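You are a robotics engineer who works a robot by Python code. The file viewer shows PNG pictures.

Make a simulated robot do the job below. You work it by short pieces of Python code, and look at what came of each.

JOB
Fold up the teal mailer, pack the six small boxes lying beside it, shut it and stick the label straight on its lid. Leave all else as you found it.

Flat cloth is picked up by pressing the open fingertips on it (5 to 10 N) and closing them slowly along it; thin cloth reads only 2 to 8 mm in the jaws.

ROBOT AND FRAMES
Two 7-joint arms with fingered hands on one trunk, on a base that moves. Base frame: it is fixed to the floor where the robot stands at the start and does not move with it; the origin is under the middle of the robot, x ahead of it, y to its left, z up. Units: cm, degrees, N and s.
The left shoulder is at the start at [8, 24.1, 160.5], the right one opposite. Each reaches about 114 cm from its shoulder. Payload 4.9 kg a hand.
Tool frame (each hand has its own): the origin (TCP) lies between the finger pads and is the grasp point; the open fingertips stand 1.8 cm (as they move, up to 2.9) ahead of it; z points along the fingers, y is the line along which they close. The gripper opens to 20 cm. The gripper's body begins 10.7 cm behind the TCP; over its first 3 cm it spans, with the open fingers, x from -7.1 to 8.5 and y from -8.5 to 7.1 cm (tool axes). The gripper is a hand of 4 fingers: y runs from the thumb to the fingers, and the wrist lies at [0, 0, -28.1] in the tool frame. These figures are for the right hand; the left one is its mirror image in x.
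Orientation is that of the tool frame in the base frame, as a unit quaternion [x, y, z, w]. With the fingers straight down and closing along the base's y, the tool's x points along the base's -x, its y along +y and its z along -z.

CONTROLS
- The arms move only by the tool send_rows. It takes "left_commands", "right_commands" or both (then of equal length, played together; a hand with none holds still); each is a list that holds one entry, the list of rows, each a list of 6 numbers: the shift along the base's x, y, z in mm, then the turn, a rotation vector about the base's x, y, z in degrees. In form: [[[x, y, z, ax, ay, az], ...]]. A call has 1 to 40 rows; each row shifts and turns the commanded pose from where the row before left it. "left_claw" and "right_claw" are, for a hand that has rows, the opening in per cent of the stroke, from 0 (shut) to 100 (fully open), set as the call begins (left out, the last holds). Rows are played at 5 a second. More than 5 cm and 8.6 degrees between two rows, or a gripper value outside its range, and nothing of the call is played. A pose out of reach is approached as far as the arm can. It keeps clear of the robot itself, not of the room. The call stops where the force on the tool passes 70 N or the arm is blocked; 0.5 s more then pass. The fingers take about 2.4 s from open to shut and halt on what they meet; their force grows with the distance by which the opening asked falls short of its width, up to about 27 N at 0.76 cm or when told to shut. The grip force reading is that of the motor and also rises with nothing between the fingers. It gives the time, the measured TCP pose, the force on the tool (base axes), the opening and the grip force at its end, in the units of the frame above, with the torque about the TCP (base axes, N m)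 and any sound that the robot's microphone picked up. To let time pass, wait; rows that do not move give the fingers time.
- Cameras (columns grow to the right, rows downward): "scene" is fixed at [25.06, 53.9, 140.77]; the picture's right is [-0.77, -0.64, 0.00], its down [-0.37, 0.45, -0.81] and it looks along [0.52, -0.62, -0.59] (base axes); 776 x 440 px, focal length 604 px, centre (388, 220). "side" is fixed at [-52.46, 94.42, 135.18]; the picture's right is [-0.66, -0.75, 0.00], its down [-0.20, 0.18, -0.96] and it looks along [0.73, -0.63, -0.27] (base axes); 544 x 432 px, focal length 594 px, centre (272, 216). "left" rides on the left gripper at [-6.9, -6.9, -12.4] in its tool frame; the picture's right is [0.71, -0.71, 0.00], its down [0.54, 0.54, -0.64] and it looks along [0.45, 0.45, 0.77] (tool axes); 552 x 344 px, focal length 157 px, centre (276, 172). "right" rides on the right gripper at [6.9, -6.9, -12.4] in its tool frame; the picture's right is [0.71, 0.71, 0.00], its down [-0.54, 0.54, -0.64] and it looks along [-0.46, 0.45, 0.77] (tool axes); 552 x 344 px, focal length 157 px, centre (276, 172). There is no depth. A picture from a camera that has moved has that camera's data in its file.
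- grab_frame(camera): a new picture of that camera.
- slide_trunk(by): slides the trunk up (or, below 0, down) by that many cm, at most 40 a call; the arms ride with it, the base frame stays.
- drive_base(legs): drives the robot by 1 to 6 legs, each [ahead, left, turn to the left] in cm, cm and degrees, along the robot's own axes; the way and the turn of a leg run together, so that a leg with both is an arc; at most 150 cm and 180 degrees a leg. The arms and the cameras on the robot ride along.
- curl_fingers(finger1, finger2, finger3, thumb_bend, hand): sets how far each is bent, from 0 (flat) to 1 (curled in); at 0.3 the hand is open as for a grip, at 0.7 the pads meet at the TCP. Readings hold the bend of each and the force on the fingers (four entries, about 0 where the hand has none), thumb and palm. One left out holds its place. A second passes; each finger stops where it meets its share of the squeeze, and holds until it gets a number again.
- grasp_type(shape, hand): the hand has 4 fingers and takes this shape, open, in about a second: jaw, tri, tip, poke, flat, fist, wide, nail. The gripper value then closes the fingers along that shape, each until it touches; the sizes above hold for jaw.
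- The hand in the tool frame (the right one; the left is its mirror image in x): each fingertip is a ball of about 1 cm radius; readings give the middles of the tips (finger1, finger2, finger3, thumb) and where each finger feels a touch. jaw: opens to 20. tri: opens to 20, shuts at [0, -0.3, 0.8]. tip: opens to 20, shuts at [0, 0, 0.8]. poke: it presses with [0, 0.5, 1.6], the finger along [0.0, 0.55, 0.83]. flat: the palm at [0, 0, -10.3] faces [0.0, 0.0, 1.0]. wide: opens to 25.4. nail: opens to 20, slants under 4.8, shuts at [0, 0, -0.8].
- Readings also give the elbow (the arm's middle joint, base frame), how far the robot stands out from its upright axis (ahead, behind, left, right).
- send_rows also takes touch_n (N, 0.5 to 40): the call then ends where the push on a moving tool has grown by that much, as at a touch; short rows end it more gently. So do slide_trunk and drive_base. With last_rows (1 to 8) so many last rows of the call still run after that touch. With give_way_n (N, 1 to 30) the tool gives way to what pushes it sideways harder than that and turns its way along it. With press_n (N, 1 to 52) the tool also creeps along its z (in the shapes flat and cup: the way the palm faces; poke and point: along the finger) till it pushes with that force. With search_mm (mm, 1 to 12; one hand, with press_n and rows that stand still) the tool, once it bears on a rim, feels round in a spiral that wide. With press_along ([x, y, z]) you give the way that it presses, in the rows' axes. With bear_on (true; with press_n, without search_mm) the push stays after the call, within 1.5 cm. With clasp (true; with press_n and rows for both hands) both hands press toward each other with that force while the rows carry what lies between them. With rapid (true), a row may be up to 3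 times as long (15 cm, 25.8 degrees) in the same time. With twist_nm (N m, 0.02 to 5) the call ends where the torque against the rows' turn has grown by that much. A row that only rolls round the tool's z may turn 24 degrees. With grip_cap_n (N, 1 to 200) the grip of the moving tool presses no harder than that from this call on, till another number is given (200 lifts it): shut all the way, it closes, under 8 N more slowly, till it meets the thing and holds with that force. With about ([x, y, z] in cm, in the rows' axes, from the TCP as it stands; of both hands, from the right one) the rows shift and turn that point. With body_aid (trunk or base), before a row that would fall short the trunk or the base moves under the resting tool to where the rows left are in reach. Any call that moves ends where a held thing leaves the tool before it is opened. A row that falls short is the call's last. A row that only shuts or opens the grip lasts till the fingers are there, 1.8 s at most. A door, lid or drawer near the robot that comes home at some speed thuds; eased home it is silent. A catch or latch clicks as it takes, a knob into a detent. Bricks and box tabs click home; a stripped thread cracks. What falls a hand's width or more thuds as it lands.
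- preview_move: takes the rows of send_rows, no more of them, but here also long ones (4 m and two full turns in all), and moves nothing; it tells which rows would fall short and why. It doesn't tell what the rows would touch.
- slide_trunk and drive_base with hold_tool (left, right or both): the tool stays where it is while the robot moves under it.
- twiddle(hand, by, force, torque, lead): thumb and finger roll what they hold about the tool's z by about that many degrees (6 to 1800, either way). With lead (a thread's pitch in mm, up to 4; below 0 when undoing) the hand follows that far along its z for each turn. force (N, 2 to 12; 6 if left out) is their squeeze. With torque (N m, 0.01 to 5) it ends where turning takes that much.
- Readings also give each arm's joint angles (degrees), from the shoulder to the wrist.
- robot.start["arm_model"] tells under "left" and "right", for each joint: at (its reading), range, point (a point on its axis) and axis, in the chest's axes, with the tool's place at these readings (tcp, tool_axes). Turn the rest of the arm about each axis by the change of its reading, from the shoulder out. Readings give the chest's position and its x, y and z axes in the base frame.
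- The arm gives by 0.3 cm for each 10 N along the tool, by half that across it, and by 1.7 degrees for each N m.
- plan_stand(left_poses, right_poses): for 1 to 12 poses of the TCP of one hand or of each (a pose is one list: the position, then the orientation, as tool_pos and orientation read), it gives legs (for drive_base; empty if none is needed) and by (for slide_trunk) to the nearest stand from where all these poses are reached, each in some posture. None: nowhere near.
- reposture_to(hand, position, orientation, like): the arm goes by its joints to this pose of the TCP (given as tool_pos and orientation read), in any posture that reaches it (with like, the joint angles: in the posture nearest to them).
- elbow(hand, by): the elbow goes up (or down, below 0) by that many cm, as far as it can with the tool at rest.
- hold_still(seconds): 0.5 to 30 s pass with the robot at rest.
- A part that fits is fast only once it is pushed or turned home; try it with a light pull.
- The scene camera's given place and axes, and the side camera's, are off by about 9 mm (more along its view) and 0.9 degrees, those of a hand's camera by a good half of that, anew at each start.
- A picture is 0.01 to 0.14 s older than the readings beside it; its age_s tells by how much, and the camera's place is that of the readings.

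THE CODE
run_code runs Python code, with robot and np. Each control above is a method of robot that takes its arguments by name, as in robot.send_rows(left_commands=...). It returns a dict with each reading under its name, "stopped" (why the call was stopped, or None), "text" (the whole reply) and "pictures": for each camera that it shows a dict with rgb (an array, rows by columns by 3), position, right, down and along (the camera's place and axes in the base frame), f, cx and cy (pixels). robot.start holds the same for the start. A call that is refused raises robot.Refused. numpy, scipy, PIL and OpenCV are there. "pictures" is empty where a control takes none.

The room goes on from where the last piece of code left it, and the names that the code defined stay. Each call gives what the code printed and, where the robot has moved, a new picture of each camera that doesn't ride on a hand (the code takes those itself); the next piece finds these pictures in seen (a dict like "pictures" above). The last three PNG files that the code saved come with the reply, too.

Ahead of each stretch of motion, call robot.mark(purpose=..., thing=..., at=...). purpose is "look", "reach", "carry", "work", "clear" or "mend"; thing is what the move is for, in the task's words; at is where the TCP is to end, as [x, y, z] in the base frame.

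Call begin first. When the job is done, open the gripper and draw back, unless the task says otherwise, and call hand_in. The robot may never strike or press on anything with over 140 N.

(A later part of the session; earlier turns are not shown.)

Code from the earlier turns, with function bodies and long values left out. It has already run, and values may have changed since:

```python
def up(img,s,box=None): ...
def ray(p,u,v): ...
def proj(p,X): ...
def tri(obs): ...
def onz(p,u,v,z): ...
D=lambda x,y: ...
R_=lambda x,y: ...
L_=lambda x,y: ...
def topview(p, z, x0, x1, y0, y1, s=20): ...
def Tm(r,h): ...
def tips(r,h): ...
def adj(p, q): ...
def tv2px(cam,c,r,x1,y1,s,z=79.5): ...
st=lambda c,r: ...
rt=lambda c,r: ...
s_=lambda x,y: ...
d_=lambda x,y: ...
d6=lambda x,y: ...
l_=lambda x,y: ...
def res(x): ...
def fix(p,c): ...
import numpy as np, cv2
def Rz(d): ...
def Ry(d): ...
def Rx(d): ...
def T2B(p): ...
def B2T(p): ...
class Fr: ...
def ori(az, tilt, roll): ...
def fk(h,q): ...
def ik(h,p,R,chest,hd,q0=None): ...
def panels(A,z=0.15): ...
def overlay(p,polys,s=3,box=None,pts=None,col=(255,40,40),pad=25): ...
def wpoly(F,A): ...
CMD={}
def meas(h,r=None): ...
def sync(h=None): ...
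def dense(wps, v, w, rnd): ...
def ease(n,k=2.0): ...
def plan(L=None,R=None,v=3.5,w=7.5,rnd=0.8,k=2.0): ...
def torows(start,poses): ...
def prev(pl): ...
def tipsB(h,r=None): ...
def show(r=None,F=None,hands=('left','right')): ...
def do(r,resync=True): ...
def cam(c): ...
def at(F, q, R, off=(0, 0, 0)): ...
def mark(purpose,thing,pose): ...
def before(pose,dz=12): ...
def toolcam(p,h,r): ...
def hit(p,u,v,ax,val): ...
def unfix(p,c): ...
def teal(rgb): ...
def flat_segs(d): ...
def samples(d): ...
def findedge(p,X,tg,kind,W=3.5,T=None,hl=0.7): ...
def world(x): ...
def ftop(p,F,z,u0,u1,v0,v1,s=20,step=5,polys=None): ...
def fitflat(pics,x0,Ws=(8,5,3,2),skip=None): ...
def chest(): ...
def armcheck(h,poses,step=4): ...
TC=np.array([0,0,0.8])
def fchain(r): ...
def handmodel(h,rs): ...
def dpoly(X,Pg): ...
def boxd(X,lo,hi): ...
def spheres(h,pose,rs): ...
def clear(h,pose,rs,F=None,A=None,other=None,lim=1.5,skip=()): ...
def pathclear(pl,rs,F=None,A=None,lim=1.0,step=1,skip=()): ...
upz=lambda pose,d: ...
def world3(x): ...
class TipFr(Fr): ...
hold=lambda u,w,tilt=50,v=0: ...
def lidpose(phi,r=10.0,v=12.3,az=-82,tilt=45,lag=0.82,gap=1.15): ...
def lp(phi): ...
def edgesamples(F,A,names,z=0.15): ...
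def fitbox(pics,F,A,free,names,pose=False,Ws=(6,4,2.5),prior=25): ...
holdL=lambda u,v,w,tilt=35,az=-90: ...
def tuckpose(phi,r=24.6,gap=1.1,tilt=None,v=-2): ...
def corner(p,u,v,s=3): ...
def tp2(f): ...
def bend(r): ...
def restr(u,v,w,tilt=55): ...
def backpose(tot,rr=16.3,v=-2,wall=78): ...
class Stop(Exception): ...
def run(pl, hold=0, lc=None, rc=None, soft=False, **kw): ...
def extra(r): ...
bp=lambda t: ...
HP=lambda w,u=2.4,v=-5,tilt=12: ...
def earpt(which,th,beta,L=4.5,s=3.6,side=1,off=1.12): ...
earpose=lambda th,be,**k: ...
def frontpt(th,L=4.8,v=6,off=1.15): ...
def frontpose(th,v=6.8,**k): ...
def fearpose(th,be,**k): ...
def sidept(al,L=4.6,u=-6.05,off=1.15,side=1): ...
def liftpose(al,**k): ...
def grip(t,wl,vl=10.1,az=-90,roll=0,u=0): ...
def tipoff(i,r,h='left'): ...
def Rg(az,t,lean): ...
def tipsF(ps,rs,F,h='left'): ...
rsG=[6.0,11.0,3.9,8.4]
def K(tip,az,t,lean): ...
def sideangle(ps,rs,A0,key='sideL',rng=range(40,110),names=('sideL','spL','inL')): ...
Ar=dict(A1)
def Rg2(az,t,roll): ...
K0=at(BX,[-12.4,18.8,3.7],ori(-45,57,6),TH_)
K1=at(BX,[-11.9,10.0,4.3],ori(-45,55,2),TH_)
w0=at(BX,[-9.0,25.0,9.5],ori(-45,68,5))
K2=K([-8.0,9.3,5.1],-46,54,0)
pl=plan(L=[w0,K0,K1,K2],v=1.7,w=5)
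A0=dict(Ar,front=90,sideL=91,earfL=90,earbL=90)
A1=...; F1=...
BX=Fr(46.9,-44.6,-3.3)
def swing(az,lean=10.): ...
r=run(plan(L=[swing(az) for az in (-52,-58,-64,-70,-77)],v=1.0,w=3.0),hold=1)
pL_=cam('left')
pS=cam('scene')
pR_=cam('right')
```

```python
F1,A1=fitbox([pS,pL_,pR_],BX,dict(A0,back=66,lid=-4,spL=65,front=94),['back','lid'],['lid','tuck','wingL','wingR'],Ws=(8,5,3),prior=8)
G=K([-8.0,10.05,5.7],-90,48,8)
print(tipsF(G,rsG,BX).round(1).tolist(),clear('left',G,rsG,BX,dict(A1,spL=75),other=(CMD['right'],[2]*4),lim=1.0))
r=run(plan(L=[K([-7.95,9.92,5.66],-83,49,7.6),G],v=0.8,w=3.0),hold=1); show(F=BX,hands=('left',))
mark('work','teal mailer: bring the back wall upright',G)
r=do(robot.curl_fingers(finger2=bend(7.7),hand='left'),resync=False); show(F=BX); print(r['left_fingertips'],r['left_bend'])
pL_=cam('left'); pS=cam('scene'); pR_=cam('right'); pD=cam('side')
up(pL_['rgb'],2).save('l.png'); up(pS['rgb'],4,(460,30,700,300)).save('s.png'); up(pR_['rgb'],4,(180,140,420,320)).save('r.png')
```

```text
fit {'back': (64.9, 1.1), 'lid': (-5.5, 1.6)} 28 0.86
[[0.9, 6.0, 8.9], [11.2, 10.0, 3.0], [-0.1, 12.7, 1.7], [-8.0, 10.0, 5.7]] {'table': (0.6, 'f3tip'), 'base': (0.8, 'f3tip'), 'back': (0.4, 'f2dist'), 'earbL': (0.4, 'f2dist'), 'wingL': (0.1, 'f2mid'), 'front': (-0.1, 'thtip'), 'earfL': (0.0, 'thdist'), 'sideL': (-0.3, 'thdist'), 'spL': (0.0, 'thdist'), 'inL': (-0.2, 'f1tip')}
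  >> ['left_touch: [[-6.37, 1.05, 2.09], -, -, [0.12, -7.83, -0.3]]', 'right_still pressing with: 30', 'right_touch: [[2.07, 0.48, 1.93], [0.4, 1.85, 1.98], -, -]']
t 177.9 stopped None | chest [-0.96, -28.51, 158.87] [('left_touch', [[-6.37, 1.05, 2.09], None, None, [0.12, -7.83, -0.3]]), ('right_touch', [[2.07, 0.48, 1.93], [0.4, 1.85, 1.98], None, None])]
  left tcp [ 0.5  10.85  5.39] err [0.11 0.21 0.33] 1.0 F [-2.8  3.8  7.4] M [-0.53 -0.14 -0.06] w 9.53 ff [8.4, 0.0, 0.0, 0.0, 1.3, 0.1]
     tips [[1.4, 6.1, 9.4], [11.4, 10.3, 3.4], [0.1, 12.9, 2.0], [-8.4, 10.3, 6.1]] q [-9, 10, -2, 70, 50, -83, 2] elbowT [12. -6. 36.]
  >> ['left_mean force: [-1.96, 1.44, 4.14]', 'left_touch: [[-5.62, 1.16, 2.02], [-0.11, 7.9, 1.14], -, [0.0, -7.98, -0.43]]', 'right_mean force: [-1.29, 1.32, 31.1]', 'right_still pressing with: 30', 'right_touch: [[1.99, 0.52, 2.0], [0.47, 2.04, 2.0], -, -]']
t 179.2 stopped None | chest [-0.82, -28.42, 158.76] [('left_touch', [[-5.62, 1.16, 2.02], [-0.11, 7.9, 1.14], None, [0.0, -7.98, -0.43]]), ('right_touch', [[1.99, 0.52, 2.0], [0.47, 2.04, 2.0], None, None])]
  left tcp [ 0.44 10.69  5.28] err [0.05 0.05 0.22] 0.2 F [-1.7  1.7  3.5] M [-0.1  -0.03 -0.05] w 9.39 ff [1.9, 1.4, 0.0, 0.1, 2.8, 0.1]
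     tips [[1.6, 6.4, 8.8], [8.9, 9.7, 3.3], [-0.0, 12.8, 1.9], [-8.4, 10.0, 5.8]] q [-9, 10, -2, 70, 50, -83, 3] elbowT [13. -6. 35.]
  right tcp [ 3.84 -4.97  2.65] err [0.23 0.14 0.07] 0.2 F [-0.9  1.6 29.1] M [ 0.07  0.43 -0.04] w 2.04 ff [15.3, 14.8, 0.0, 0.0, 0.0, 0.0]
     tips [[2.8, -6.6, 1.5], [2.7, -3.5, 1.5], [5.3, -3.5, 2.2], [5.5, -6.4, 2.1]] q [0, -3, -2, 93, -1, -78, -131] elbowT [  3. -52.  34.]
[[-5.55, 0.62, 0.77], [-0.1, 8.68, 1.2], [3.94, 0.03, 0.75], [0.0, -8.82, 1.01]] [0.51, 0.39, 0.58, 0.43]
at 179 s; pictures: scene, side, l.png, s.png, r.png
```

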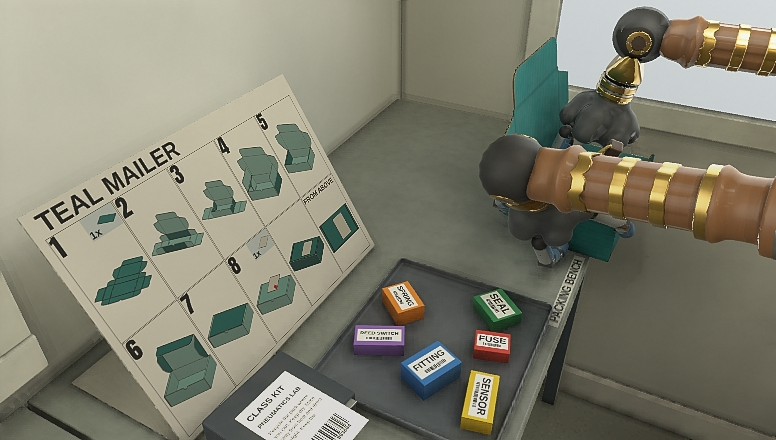

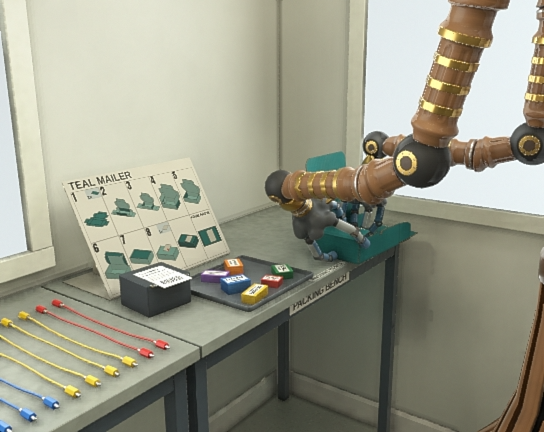

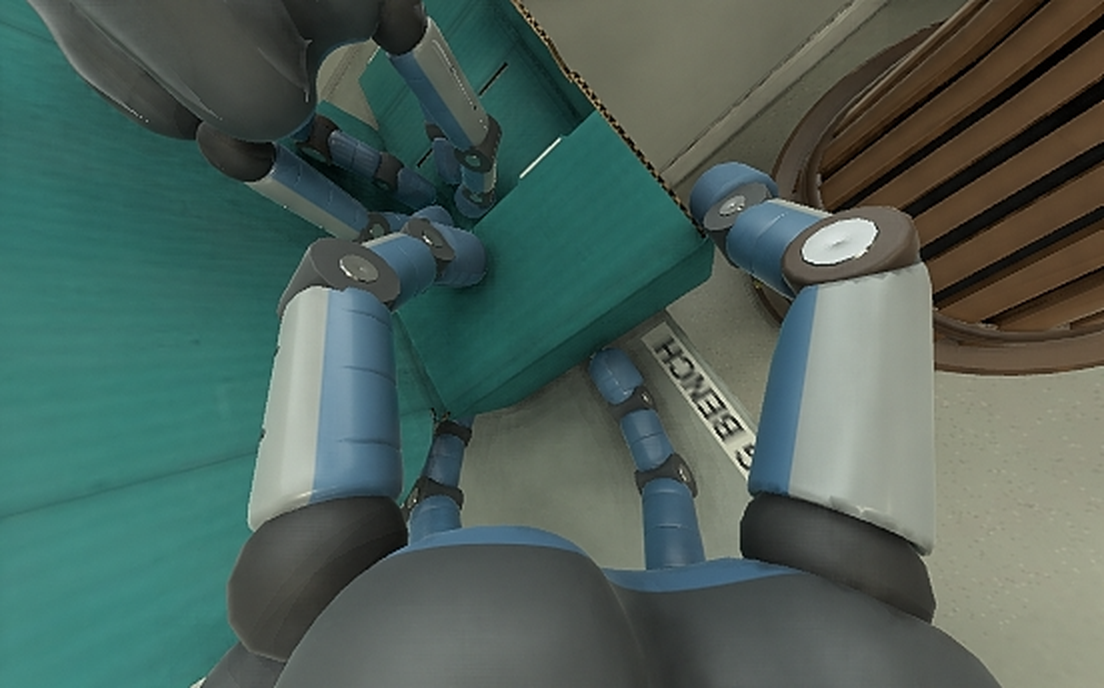

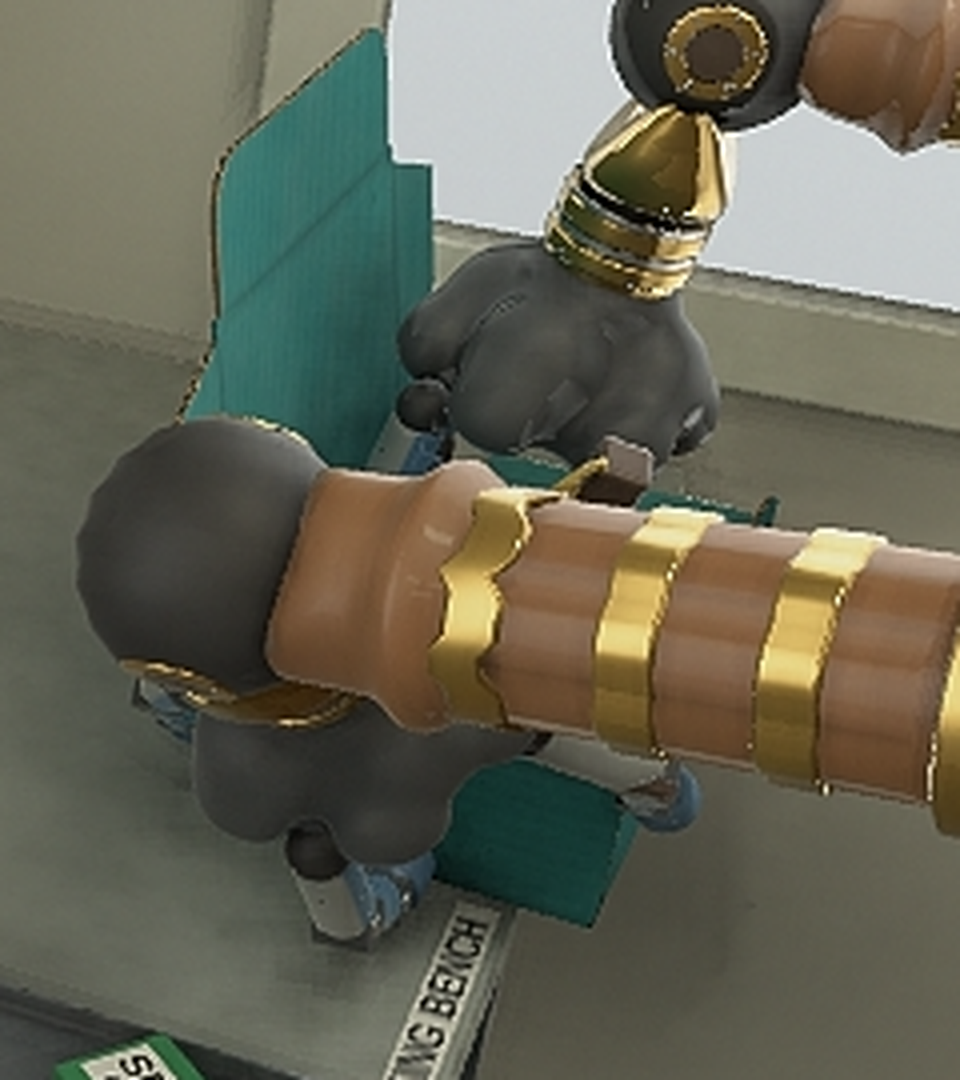

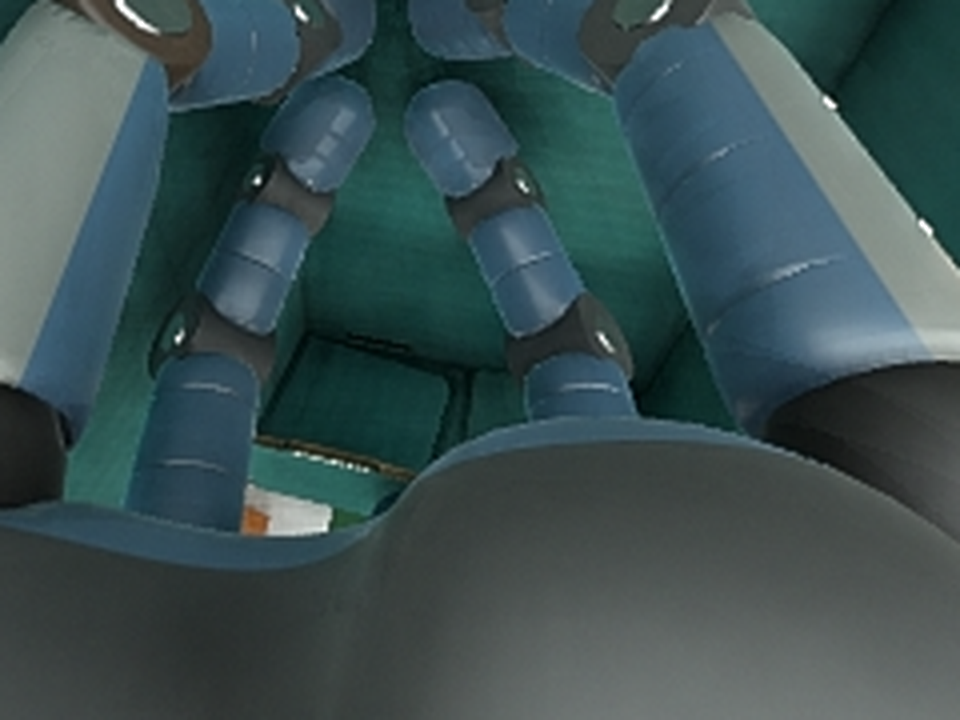

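```python
A0=dict(back=84,lid=-4,front=93,sideL=92,spL=78,earbL=92,earfL=90)
F1,A1=fitbox([pS,pL_,pR_],BX,A0,['back','lid'],['lid','tuck','wingL','wingR','earbR'],Ws=(8,5,3),prior=8)
F1,A1=fitbox([pS,pL_,pR_],BX,A1,['front','spL','sideL'],['front','earfR','sideL','inL','sideR','inR','base'],pose=True,Ws=(4,3,2.5),prior=4)
def ov(p,F,A,s,box,names=None):
    from PIL import ImageDraw
    im=up(p['rgb'],s,box); d=ImageDraw.Draw(im); pn=panels(A)
    for k in (names or pn):
        X=np.array([F.p(q) for q in pn[k]]); X=np.vstack([X,X[:1]])
        for a,b in zip(X[:-1],X[1:]):
            Y=a+np.linspace(0,1,12)[:,None]*(b-a); ok=(Y-p['position'])@p['along']>1
            uv=(proj(p,Y)+0.5-np.array(box[:2]))*s
            for i in range(11):
                if ok[i] and ok[i+1]: d.line([tuple(uv[i]),tuple(uv[i+1])],fill=(255,40,40),width=1)
    return im
ov(pL_,F1,A1,5,(180,20,380,230),['front','back','sideL','spL','inL']).save('l.png'); up(pL_['rgb'],5,(180,20,380,230)).save('s.png')
ov(pR_,F1,A1,8,(230,200,350,290),['front','back','sideL','spL','inL','earbL','earfL']).save('r.png')
```

```text
fit {'back': (81.8, 0.7), 'lid': (-2.3, 1.1)} 28 0.82
fit {'front': (92.9, 0.8), 'spL': (79.8, 1.9), 'sideL': (89.7, 1.0), 'a': (47.0, 0.1), 'b': (-44.5, 0.0), 'h': (-2.8, 0.3)} 58 0.5
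at 179 s; pictures: l.png, s.png, r.png
```

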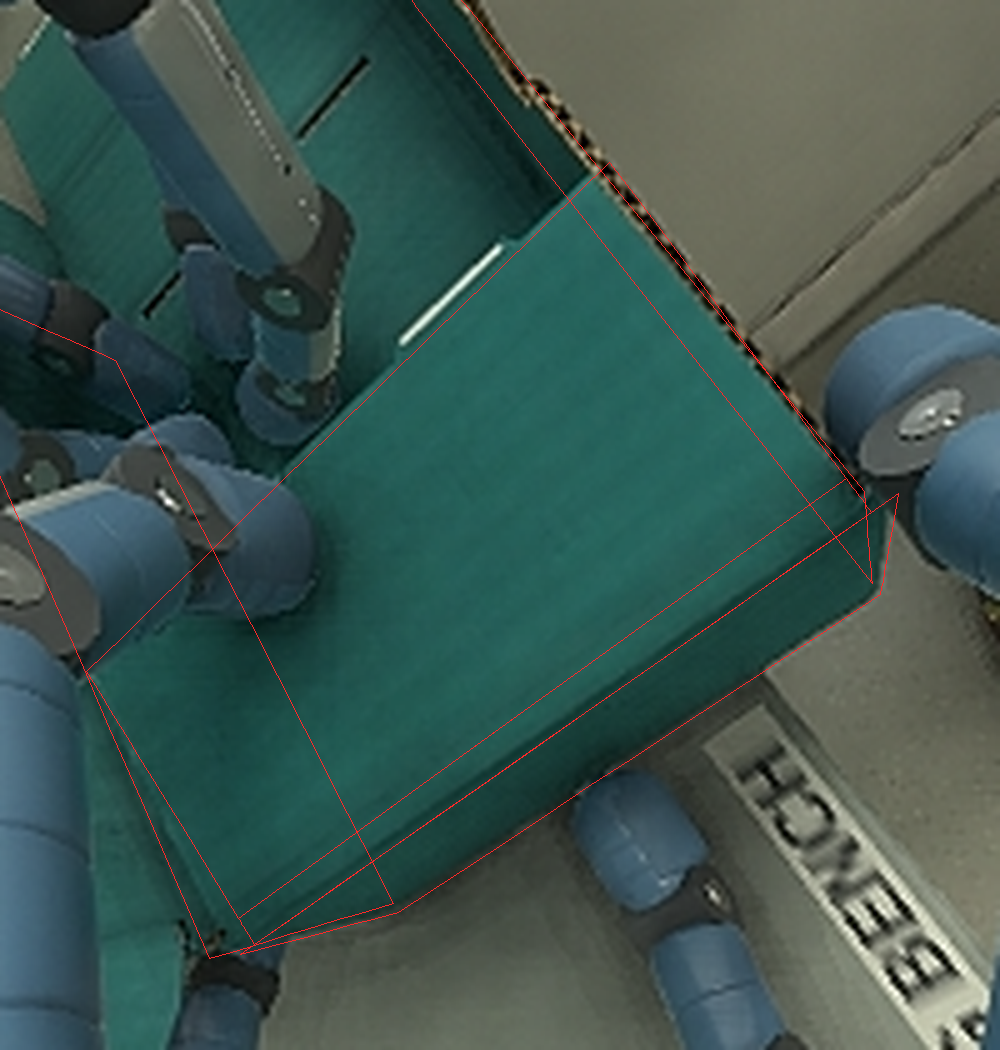

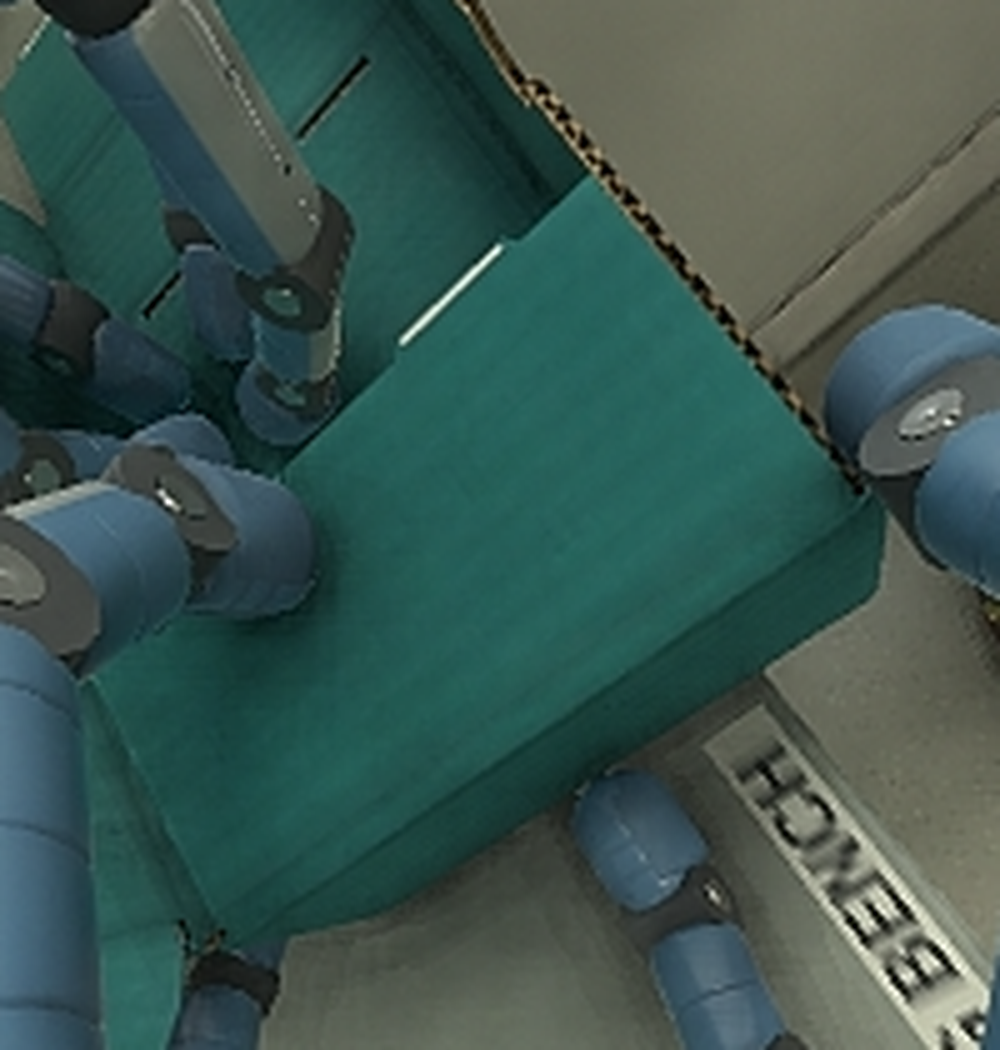

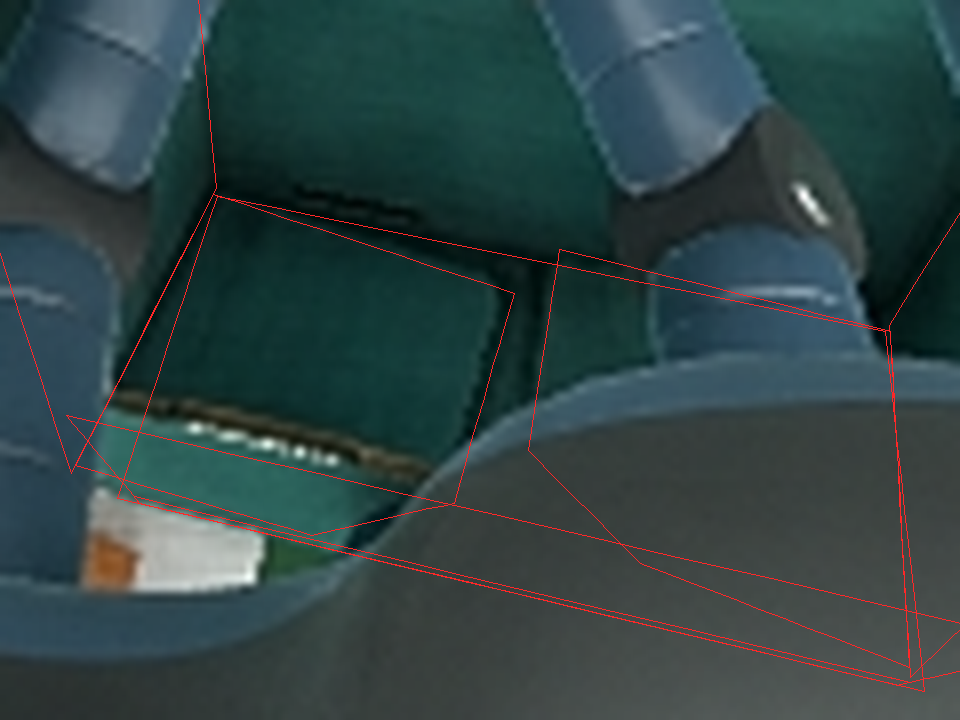

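```python
BX=Fr(46.95,-44.55,-3.0); Ac=dict(back=84,lid=-3,front=90,sideL=90,spL=80,earbL=90,earfL=90)
rsN=[6.0,7.7,3.9,8.4]
print(tipsF(CMD['left'],rsN,BX).round(1).tolist())
F1T=tipoff(0,6.0)
W1=at(BX,[0.75,7.4,8.5],Rg(-90,46,7),F1T); W2=at(BX,[-0.1,8.3,8.05],Rg(-90,38,2),F1T)
for ps in (W1,W2): print(tipsF(ps,rsN,BX).round(1).tolist(),clear('left',ps,rsN,BX,Ac,other=(CMD['right'],[2]*4),lim=1.0))
rsP=[6.0,2.8,3.9,2.8]
def pinchpose(t,w,v=12.7,u=-0.5): return at(BX,[u,v,w],ori(-90,t,0),TC)
def phi_of(tip,c=(10.85,6.7)):
    d=np.array([c[0]-tip[1],tip[2]-c[1]]); n=np.linalg.norm(d)
    return 90-np.degrees(np.arctan2(d[1],d[0])-np.arcsin(min(1,1.1/n))),np.sqrt(max(n*n-1.21,0))
print('curl',clear('left',W2,rsP,BX,Ac,lim=1.0))
for t,w in ((30,4.3),(20,4.0),(12,3.6),(6,3.2)):
    ps=pinchpose(t,w); tp=tipsF(ps,rsP,BX); ph,L=phi_of(tp[0])
    print(t,tp.round(1).tolist(),round(ph),round(L,1),clear('left',ps,rsP,BX,dict(Ac,back=88,spL=90,inL=ph-90),other=(CMD['right'],[2]*4),lim=1.0))
armcheck('left',[W2,pinchpose(20,4),pinchpose(6,3.2)],1)
```

```text
[[0.9, 6.0, 8.9], [7.9, 10.0, 3.5], [-0.1, 12.6, 1.7], [-8.0, 10.0, 5.7]]
[[0.8, 7.4, 8.5], [7.9, 11.6, 3.3], [-0.1, 14.3, 1.4], [-8.1, 11.6, 5.2]] {'table': (0.4, 'f3tip'), 'back': (-0.7, 'f2tip'), 'earbL': (-0.7, 'f2tip'), 'front': (-0.3, 'thtip'), 'earfL': (-0.3, 'thtip'), 'sideL': (-0.6, 'f2tip'), 'spL': (0.5, 'thdist'), 'inL': (-0.0, 'f1tip')}
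[[-0.1, 8.3, 8.0], [7.5, 13.0, 4.1], [-0.3, 16.1, 2.0], [-8.6, 13.0, 4.7]] {'table': (0.9, 'f3tip'), 'back': (0.8, 'f2tip'), 'earbL': (0.8, 'f2tip'), 'sideL': (0.4, 'f2tip'), 'inL': (-0.3, 'f1tip')}
curl {'table': (0.9, 'f3tip'), 'earbL': (0.8, 'f2tip'), 'earfL': (0.8, 'thtip'), 'sideL': (0.4, 'f2tip'), 'inL': (-0.3, 'f1tip')}
30 [[-0.5, 7.5, 7.3], [2.3, 12.7, 4.3], [-0.5, 16.1, 2.3], [-3.3, 12.7, 4.3]] 99 3.2 {'earbL': (0.4, 'f2tip'), 'earfL': (0.4, 'thtip'), 'sideL': (0.1, 'f2tip'), 'inL': (0.0, 'f1tip')}
20 [[-0.5, 7.1, 6.1], [2.3, 12.7, 4.0], [-0.5, 16.4, 2.7], [-3.3, 12.7, 4.0]] 116 3.7 {'earbL': (0.4, 'f2tip'), 'wingL': (0.7, 'f2mid'), 'earfL': (0.4, 'thtip'), 'sideL': (0.1, 'thtip'), 'spL': (0.9, 'thmid'), 'inL': (0.0, 'f1tip')}
12 [[-0.5, 6.8, 4.8], [2.3, 12.7, 3.6], [-0.5, 16.5, 2.8], [-3.3, 12.7, 3.6]] 129 4.3 {'earbL': (0.4, 'f2tip'), 'wingL': (0.5, 'f2mid'), 'earfL': (0.4, 'thtip'), 'sideL': (0.1, 'thtip'), 'spL': (0.6, 'thmid'), 'inL': (0.0, 'f1tip')}
6 [[-0.5, 6.7, 3.8], [2.3, 12.7, 3.2], [-0.5, 16.6, 2.8], [-3.3, 12.7, 3.2]] 138 4.9 {'earbL': (0.4, 'f2tip'), 'wingL': (0.5, 'f2mid'), 'earfL': (0.4, 'thtip'), 'sideL': (0.1, 'thtip'), 'spL': (0.3, 'f2mid'), 'inL': (-0.0, 'f1tip')}
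l [ 47. -31.   5.] [-10.   6.  -3.  79.  38. -82.   6.] 0.0 elbow [ 9. -5. 35.] wrist [ 49. -14.  27.]
l [ 47. -32.   5.] [-15.   6.  -8.  84.  20. -84.  19.] 0.0 elbow [ 9. -6. 35.] wrist [ 48. -22.  31.]
l [ 47. -32.   4.] [-20.  10. -11.  81.   7. -88.  27.] 0.0 elbow [12. -8. 35.] wrist [ 47. -29.  32.]
l [ 47. -32.   4.] [-21.  10. -10.  81.   7. -88.  27.] 0.0 elbow [12. -8. 35.] wrist [ 47. -29.  32.]
at 179 s; pictures: none, as the robot has not moved
```

```python
G2=(CMD['left'][0]+BX.p([-0.3,0.1,0.05])-BX.p([0,0,0]),CMD['left'][1])
mark('work','teal mailer: roll the left inner wall down',pinchpose(6,3.2))
r=run(plan(L=[G2],v=0.3),grip_cap_n=10)
r=do(robot.curl_fingers(finger2=bend(2.8),finger3=bend(0.6),thumb_bend=bend(2.8),hand='left'),resync=False); show(F=BX); print(r['left_fingertips'],r['left_bend'],r['left_grasp_force'])
pL_=cam('left'); pS=cam('scene'); pR_=cam('right')
up(pL_['rgb'],2).save('l.png'); up(pR_['rgb'],4,(180,140,420,320)).save('r.png')
```

```text
>> ['left_touch: [[-6.31, 0.3, 1.92], [-0.08, 7.98, 1.2], -, [-0.07, -7.81, -0.15]]', 'right_still pressing with: 30', 'right_touch: [[1.86, 0.47, 1.98], [0.47, 1.88, 1.98], -, -]']
  >> ['left_mean force: [-1.01, 0.14, 1.86]', 'left_touch: [[-6.05, 0.42, 2.07], [-0.15, 8.17, 1.12], [3.43, 0.06, 1.97], [0.06, -7.59, -0.42]]', 'right_mean force: [-1.7, 1.53, 30.76]', 'right_still pressing with: 30', 'right_touch: [[1.81, 0.5, 1.85], [0.7, 1.77, 1.88], -, [-0.79, -6.86, -4.24]]']
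t 181.6 stopped None | chest [-0.81, -28.46, 158.76] [('left_touch', [[-6.05, 0.42, 2.07], [-0.15, 8.17, 1.12], [3.43, 0.06, 1.97], [0.06, -7.59, -0.42]]), ('right_touch', [[1.81, 0.5, 1.85], [0.7, 1.77, 1.88], None, [-0.79, -6.86, -4.24]])]
  left tcp [ 0.1  10.79  5.25] err [0.   0.1  0.14] 0.2 F [-1.3  1.   1.8] M [-0.01 -0.1  -0.01] w 8.59 ff [1.2, 4.7, 2.3, 0.0, 6.3, 0.0]
     tips [[0.5, 6.2, 9.2], [8.7, 9.8, 3.4], [-0.3, 12.4, 2.1], [-8.1, 10.2, 5.8]] q [-9, 9, -2, 71, 49, -83, 4] elbowT [12. -6. 35.]
  right tcp [ 3.78 -5.21  2.53] err [ 0.24 -0.03 -0.05] 0.3 F [-1.   0.7 29. ] M [-0.1   0.27 -0.07] w 1.99 ff [16.5, 11.8, 0.0, 0.0, 1.4, 0.1]
     tips [[2.7, -6.7, 1.4], [2.4, -3.9, 1.5], [5.3, -3.7, 2.1], [5.3, -6.5, 2.0]] q [0, -3, -2, 93, -1, -78, -131] elbowT [  3. -52.  34.]
[[-6.01, -0.09, 0.77], [-0.14, 8.81, 1.13], [3.48, 0.0, 0.95], [0.0, -8.17, 0.8]] [0.5, 0.38, 0.59, 0.43] 8.0
at 182 s; pictures: scene, side, l.png, r.png
```

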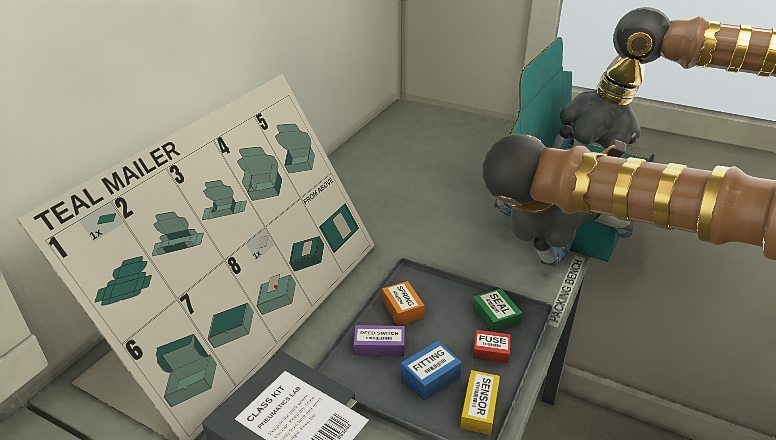

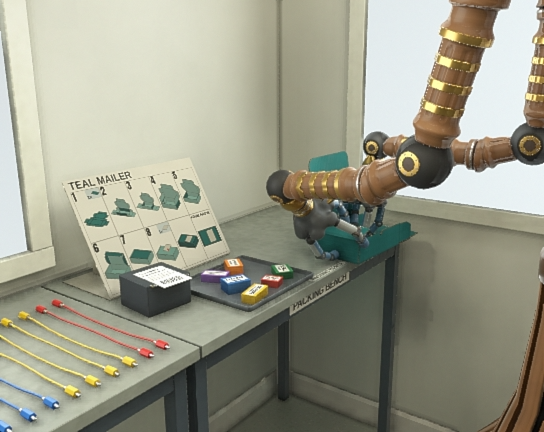

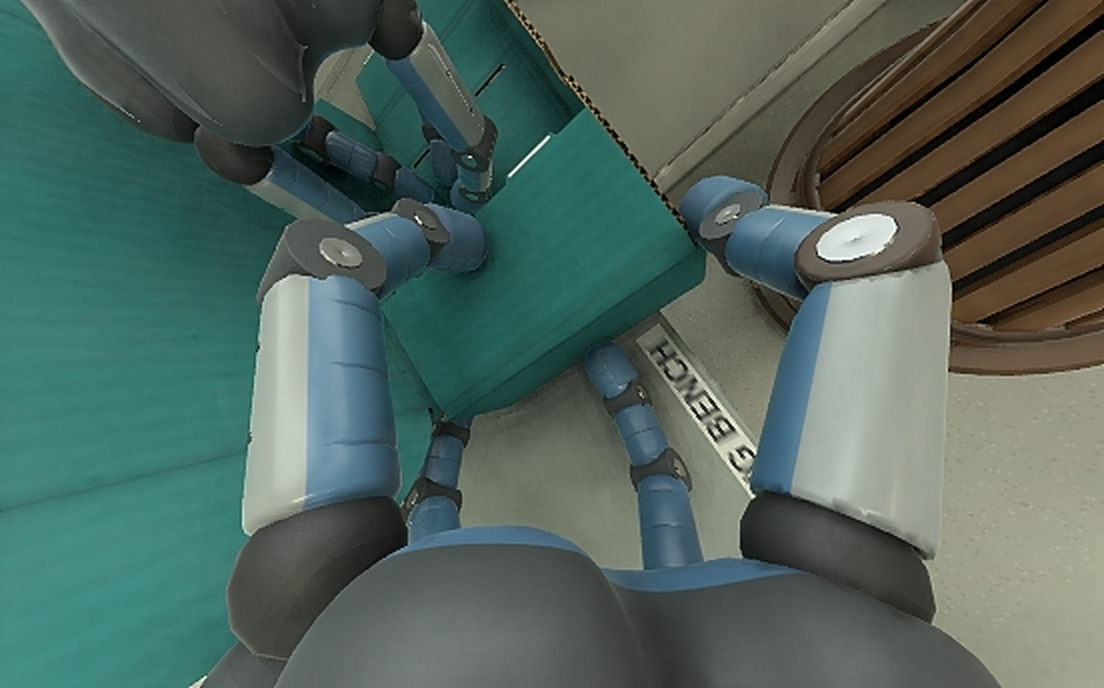

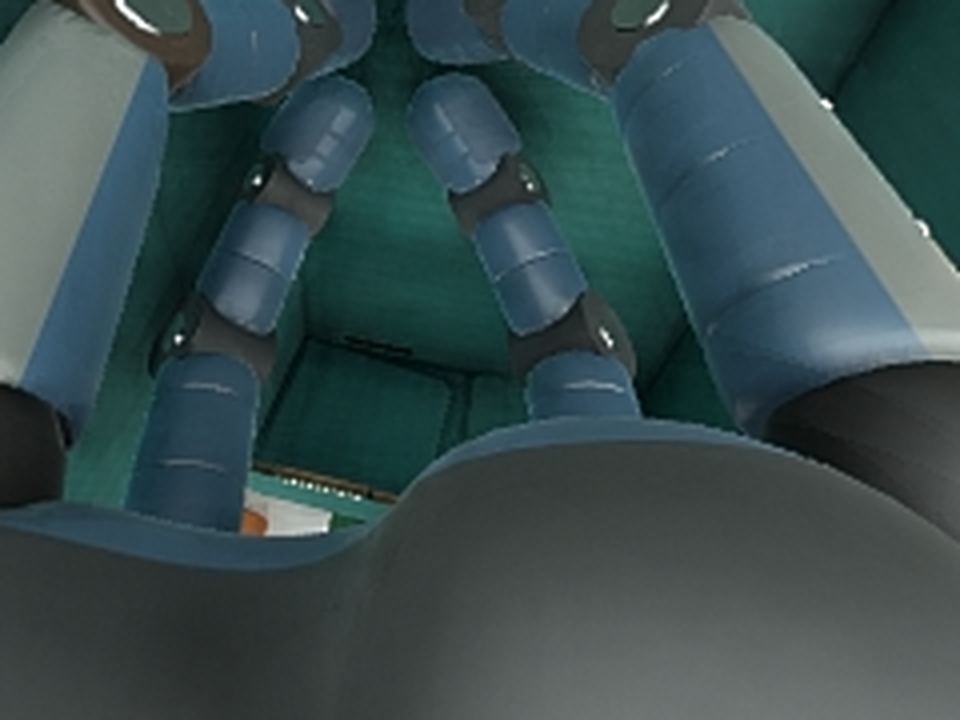

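```python
W1=at(BX,[0.5,7.4,8.65],Rg(-90,46,7),F1T); W2=at(BX,[-0.1,8.25,8.2],Rg(-90,39,3),F1T)
pl=plan(L=[W1,W2],v=0.35,w=1.6); print(len(pl['left']))
r=run(pl,hold=4); show(F=BX); print(r['left_fingertips'],r['left_bend'],r['left_grasp_force'])
pL_=cam('left'); pS=cam('scene'); pR_=cam('right')
up(pL_['rgb'],2).save('l.png'); up(pR_['rgb'],4,(180,140,420,320)).save('r.png')
```

```text
11
  >> ['left_mean force: [2.47, -3.25, 2.67]', 'left_touch: [[-6.39, 0.54, 1.95], [-0.02, 7.98, 1.29], -, [0.05, -7.32, 0.73]]', 'right_mean force: [-1.69, -0.69, 29.92]', 'right_still pressing with: 30', 'right_touch: [[1.74, 0.52, 1.79], [0.69, 1.85, 1.87], -, -]']
t 185.0 stopped None | chest [-0.72, -28.59, 158.77] [('left_touch', [[-6.39, 0.54, 1.95], [-0.02, 7.98, 1.29], None, [0.05, -7.32, 0.73]]), ('right_touch', [[1.74, 0.52, 1.79], [0.69, 1.85, 1.87], None, None])]
  left tcp [-0.11 13.36  5.19] err [ 0.16 -0.06  0.14] 0.5 F [ 2.2 -3.7  3. ] M [-0.17  0.03  0.01] w 8.59 ff [3.2, 3.9, 0.0, 0.0, 2.4, 0.1]
     tips [[0.0, 8.0, 8.6], [8.4, 12.6, 3.9], [-0.3, 15.4, 2.3], [-8.1, 12.8, 4.9]] q [-9, 6, -3, 79, 40, -83, 5] elbowT [10. -5. 35.]
  right tcp [ 3.77 -5.25  2.53] err [ 0.23 -0.06 -0.05] 0.1 F [-2.1 -0.1 29.9] M [0.03 0.42 0.04] w 2.07 ff [13.3, 16.2, 0.1, 0.0, 0.1, 0.0]
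     tips [[2.6, -6.7, 1.5], [2.4, -4.0, 1.5], [5.3, -3.8, 2.1], [5.3, -6.6, 2.1]] q [0, -3, -2, 93, -1, -78, -131] elbowT [  3. -52.  34.]
[[-6.36, -0.04, 0.77], [-0.06, 8.58, 1.17], [3.39, -0.01, 0.91], [-0.01, -7.93, 0.86]] [0.48, 0.39, 0.6, 0.43] 4.6
at 185 s; pictures: scene, side, l.png, r.png
```

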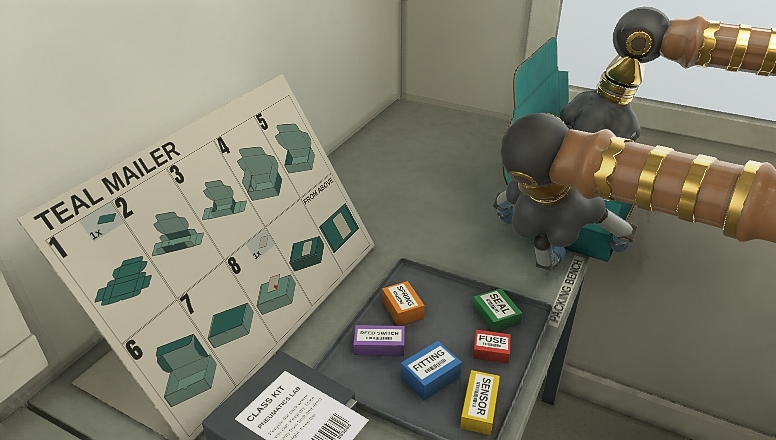

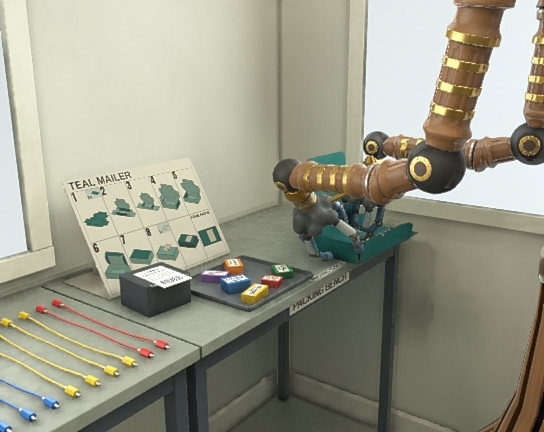

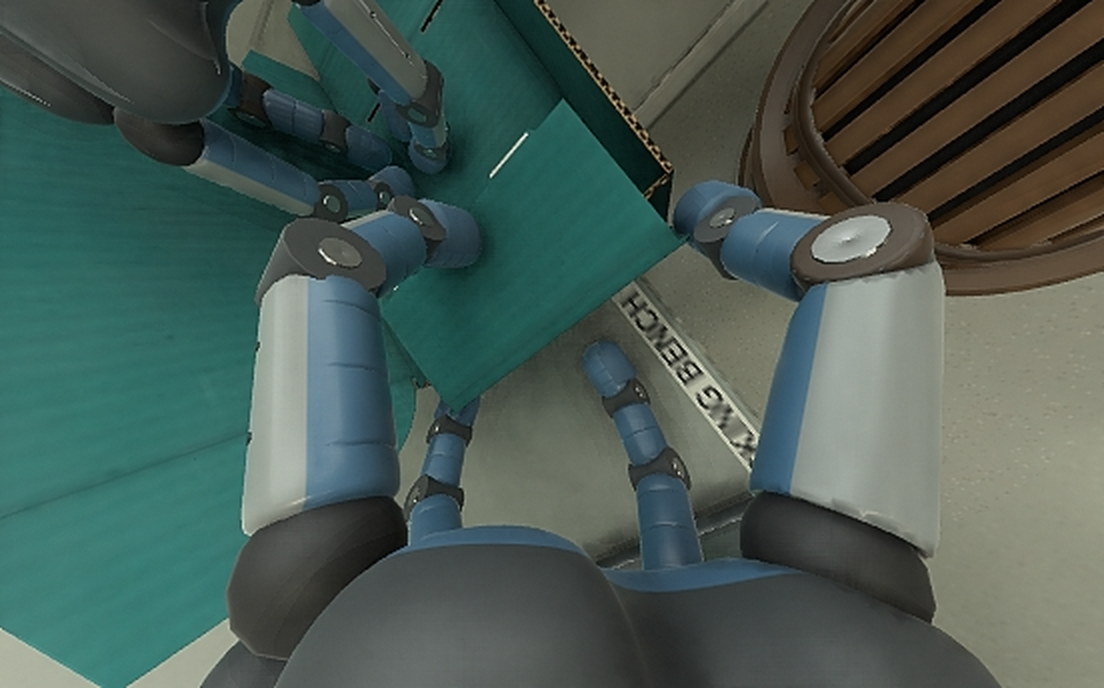

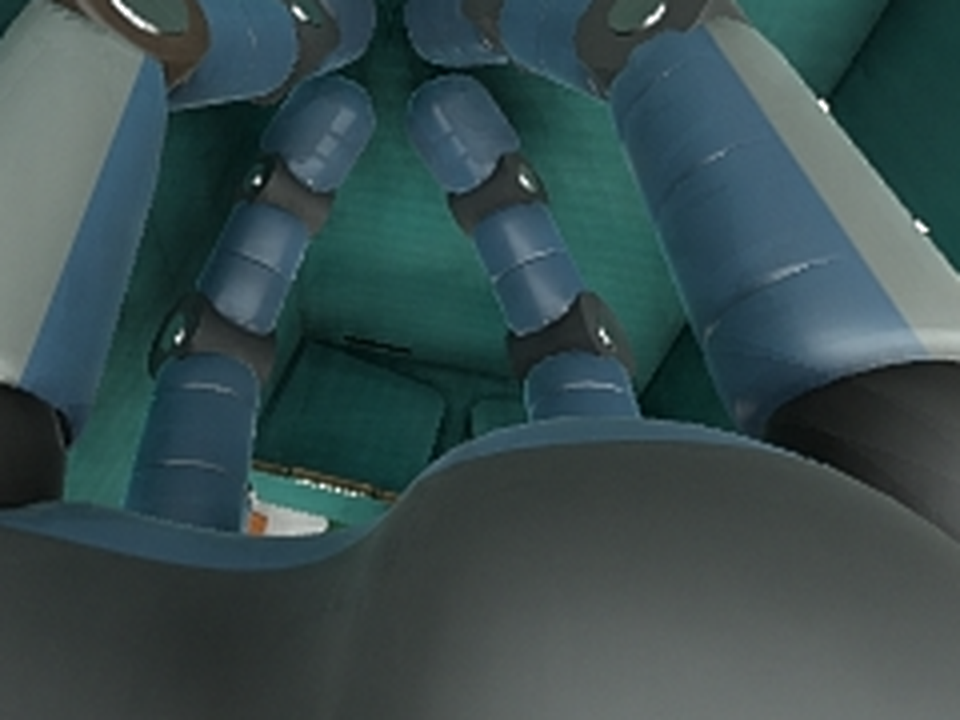

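```python
mark('mend','teal mailer: push the left side wall upright again',CMD['left'])
r=do(robot.curl_fingers(finger2=bend(9.0),finger3=0.76,thumb_bend=bend(8.7),hand='left'),resync=False); show(F=BX); print(r['left_fingertips'],r['left_bend'],r['left_grasp_force'])
pL_=cam('left'); pS=cam('scene'); pR_=cam('right')
up(pL_['rgb'],2).save('l.png'); up(pR_['rgb'],4,(180,140,420,320)).save('r.png')
```

```text
>> ['left_mean force: [1.13, -1.66, 3.25]', 'left_touch: [[-6.21, 0.61, 1.95], [-0.02, 7.94, 1.29], -, -]', 'right_mean force: [-1.9, -0.64, 29.31]', 'right_still pressing with: 30', 'right_touch: [[1.83, 0.67, 1.86], [0.56, 1.75, 1.87], -, -]']
t 186.0 stopped None | chest [-0.75, -28.56, 158.78] [('left_touch', [[-6.21, 0.61, 1.95], [-0.02, 7.94, 1.29], None, None]), ('right_touch', [[1.83, 0.67, 1.86], [0.56, 1.75, 1.87], None, None])]
  left tcp [-0.24 13.44  5.21] err [0.03 0.02 0.16] 0.4 F [ 0.7 -1.3  2.2] M [-0.18 -0.08 -0.15] w 9.58 ff [3.3, 1.7, 0.0, 0.1, 0.0, 0.0]
     tips [[0.1, 8.2, 8.5], [8.3, 12.7, 4.0], [-0.4, 15.0, 2.7], [-9.4, 13.0, 5.1]] q [-9, 6, -3, 79, 40, -83, 5] elbowT [10. -5. 35.]
  right tcp [ 3.75 -5.24  2.52] err [ 0.21 -0.05 -0.06] 0.1 F [-2.8 -0.4 29.6] M [0.03 0.46 0.09] w 2.08 ff [12.3, 17.4, 0.1, 0.0, 0.0, 0.0]
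     tips [[2.6, -6.7, 1.5], [2.4, -3.9, 1.5], [5.2, -3.8, 2.1], [5.3, -6.6, 2.1]] q [0, -3, -2, 93, -1, -78, -131] elbowT [  3. -52.  34.]
[[-6.21, 0.13, 0.77], [-0.04, 8.62, 1.1], [2.86, -0.04, 0.95], [-0.01, -9.1, 0.74]] [0.49, 0.39, 0.63, 0.4] 3.1
at 186 s; pictures: scene, side, l.png, r.png
```

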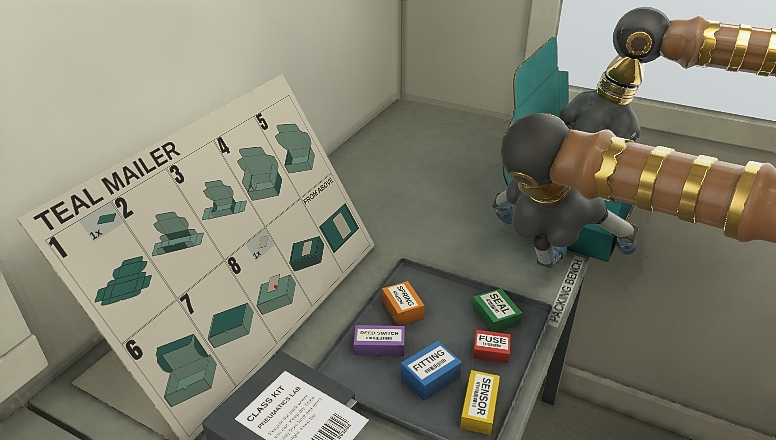

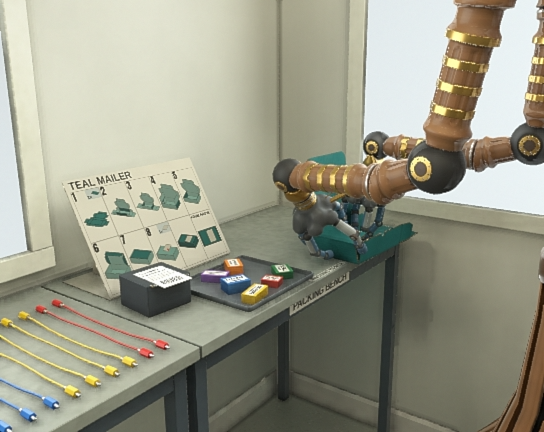

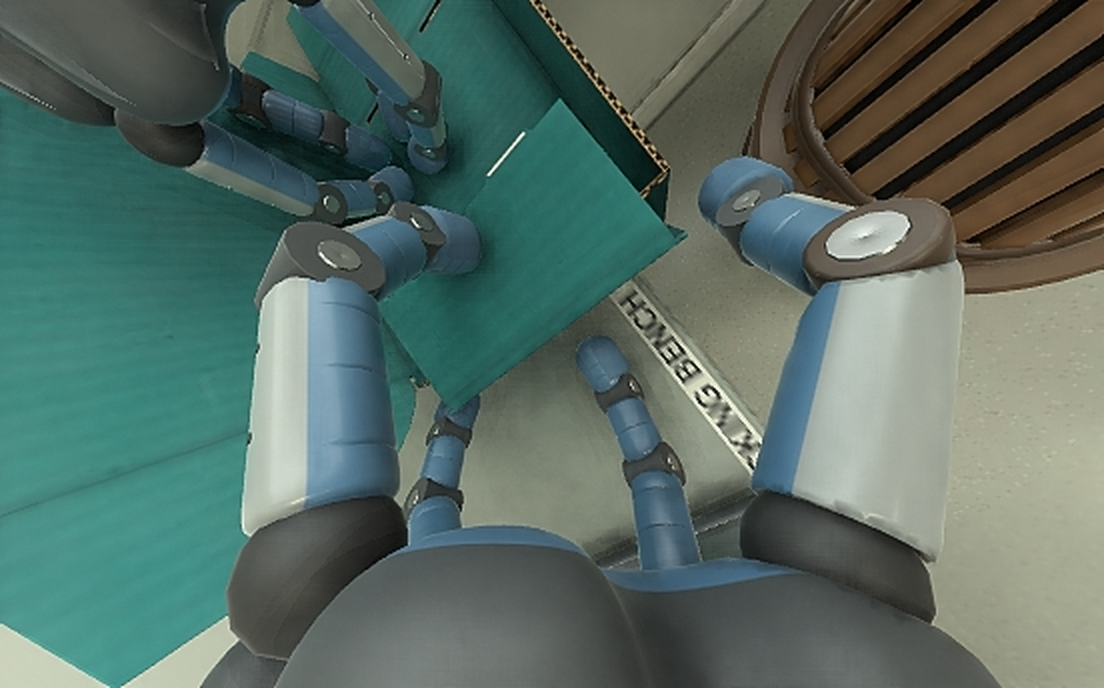

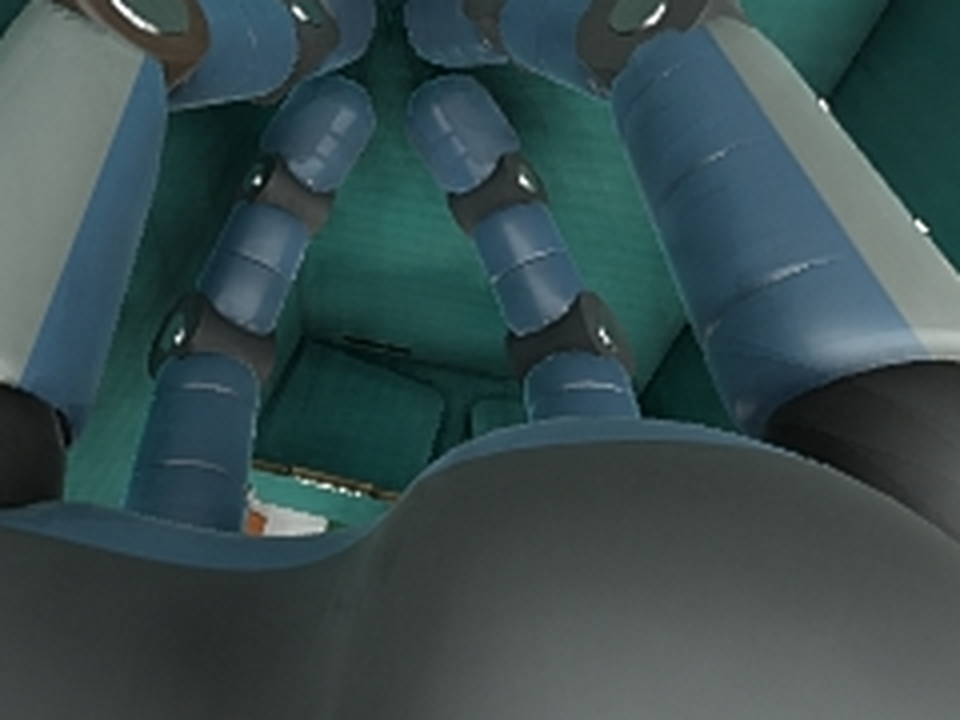

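```python
r=do(robot.hold_still(seconds=1.5),resync=False); show(F=BX,hands=('left',)); print(r['left_fingertips'],r['left_bend'],r['left_grasp_force'])
pL_=cam('left'); up(pL_['rgb'],2).save('l.png')
```

```text
>> ['left_mean force: [1.05, -0.67, 3.33]', 'left_touch: [[-6.02, 0.66, 1.92], [0.02, 7.92, 1.22], -, -]', 'right_mean force: [-2.89, -0.48, 29.2]', 'right_still pressing with: 30', 'right_touch: [[1.73, 0.73, 1.9], [0.64, 1.79, 1.89], -, -]']
t 187.5 stopped None | chest [-0.75, -28.56, 158.78] [('left_touch', [[-6.02, 0.66, 1.92], [0.02, 7.92, 1.22], None, None]), ('right_touch', [[1.73, 0.73, 1.9], [0.64, 1.79, 1.89], None, None])]
  left tcp [-0.24 13.45  5.23] err [0.03 0.03 0.18] 0.4 F [1.4 0.1 3.5] M [-0.19 -0.02 -0.08] w 9.59 ff [3.3, 1.7, 0.0, 0.0, 0.0, 0.0]
     tips [[0.0, 8.3, 8.5], [8.4, 12.8, 3.9], [-0.3, 15.0, 2.8], [-9.4, 13.0, 5.1]] q [-9, 6, -3, 79, 40, -83, 5] elbowT [ 9. -5. 35.]
[[-6.08, 0.14, 0.74], [0.12, 8.7, 1.11], [2.72, 0.06, 0.94], [-0.01, -9.1, 0.74]] [0.49, 0.39, 0.63, 0.4] 2.6
at 188 s; pictures: scene, side, l.png
```

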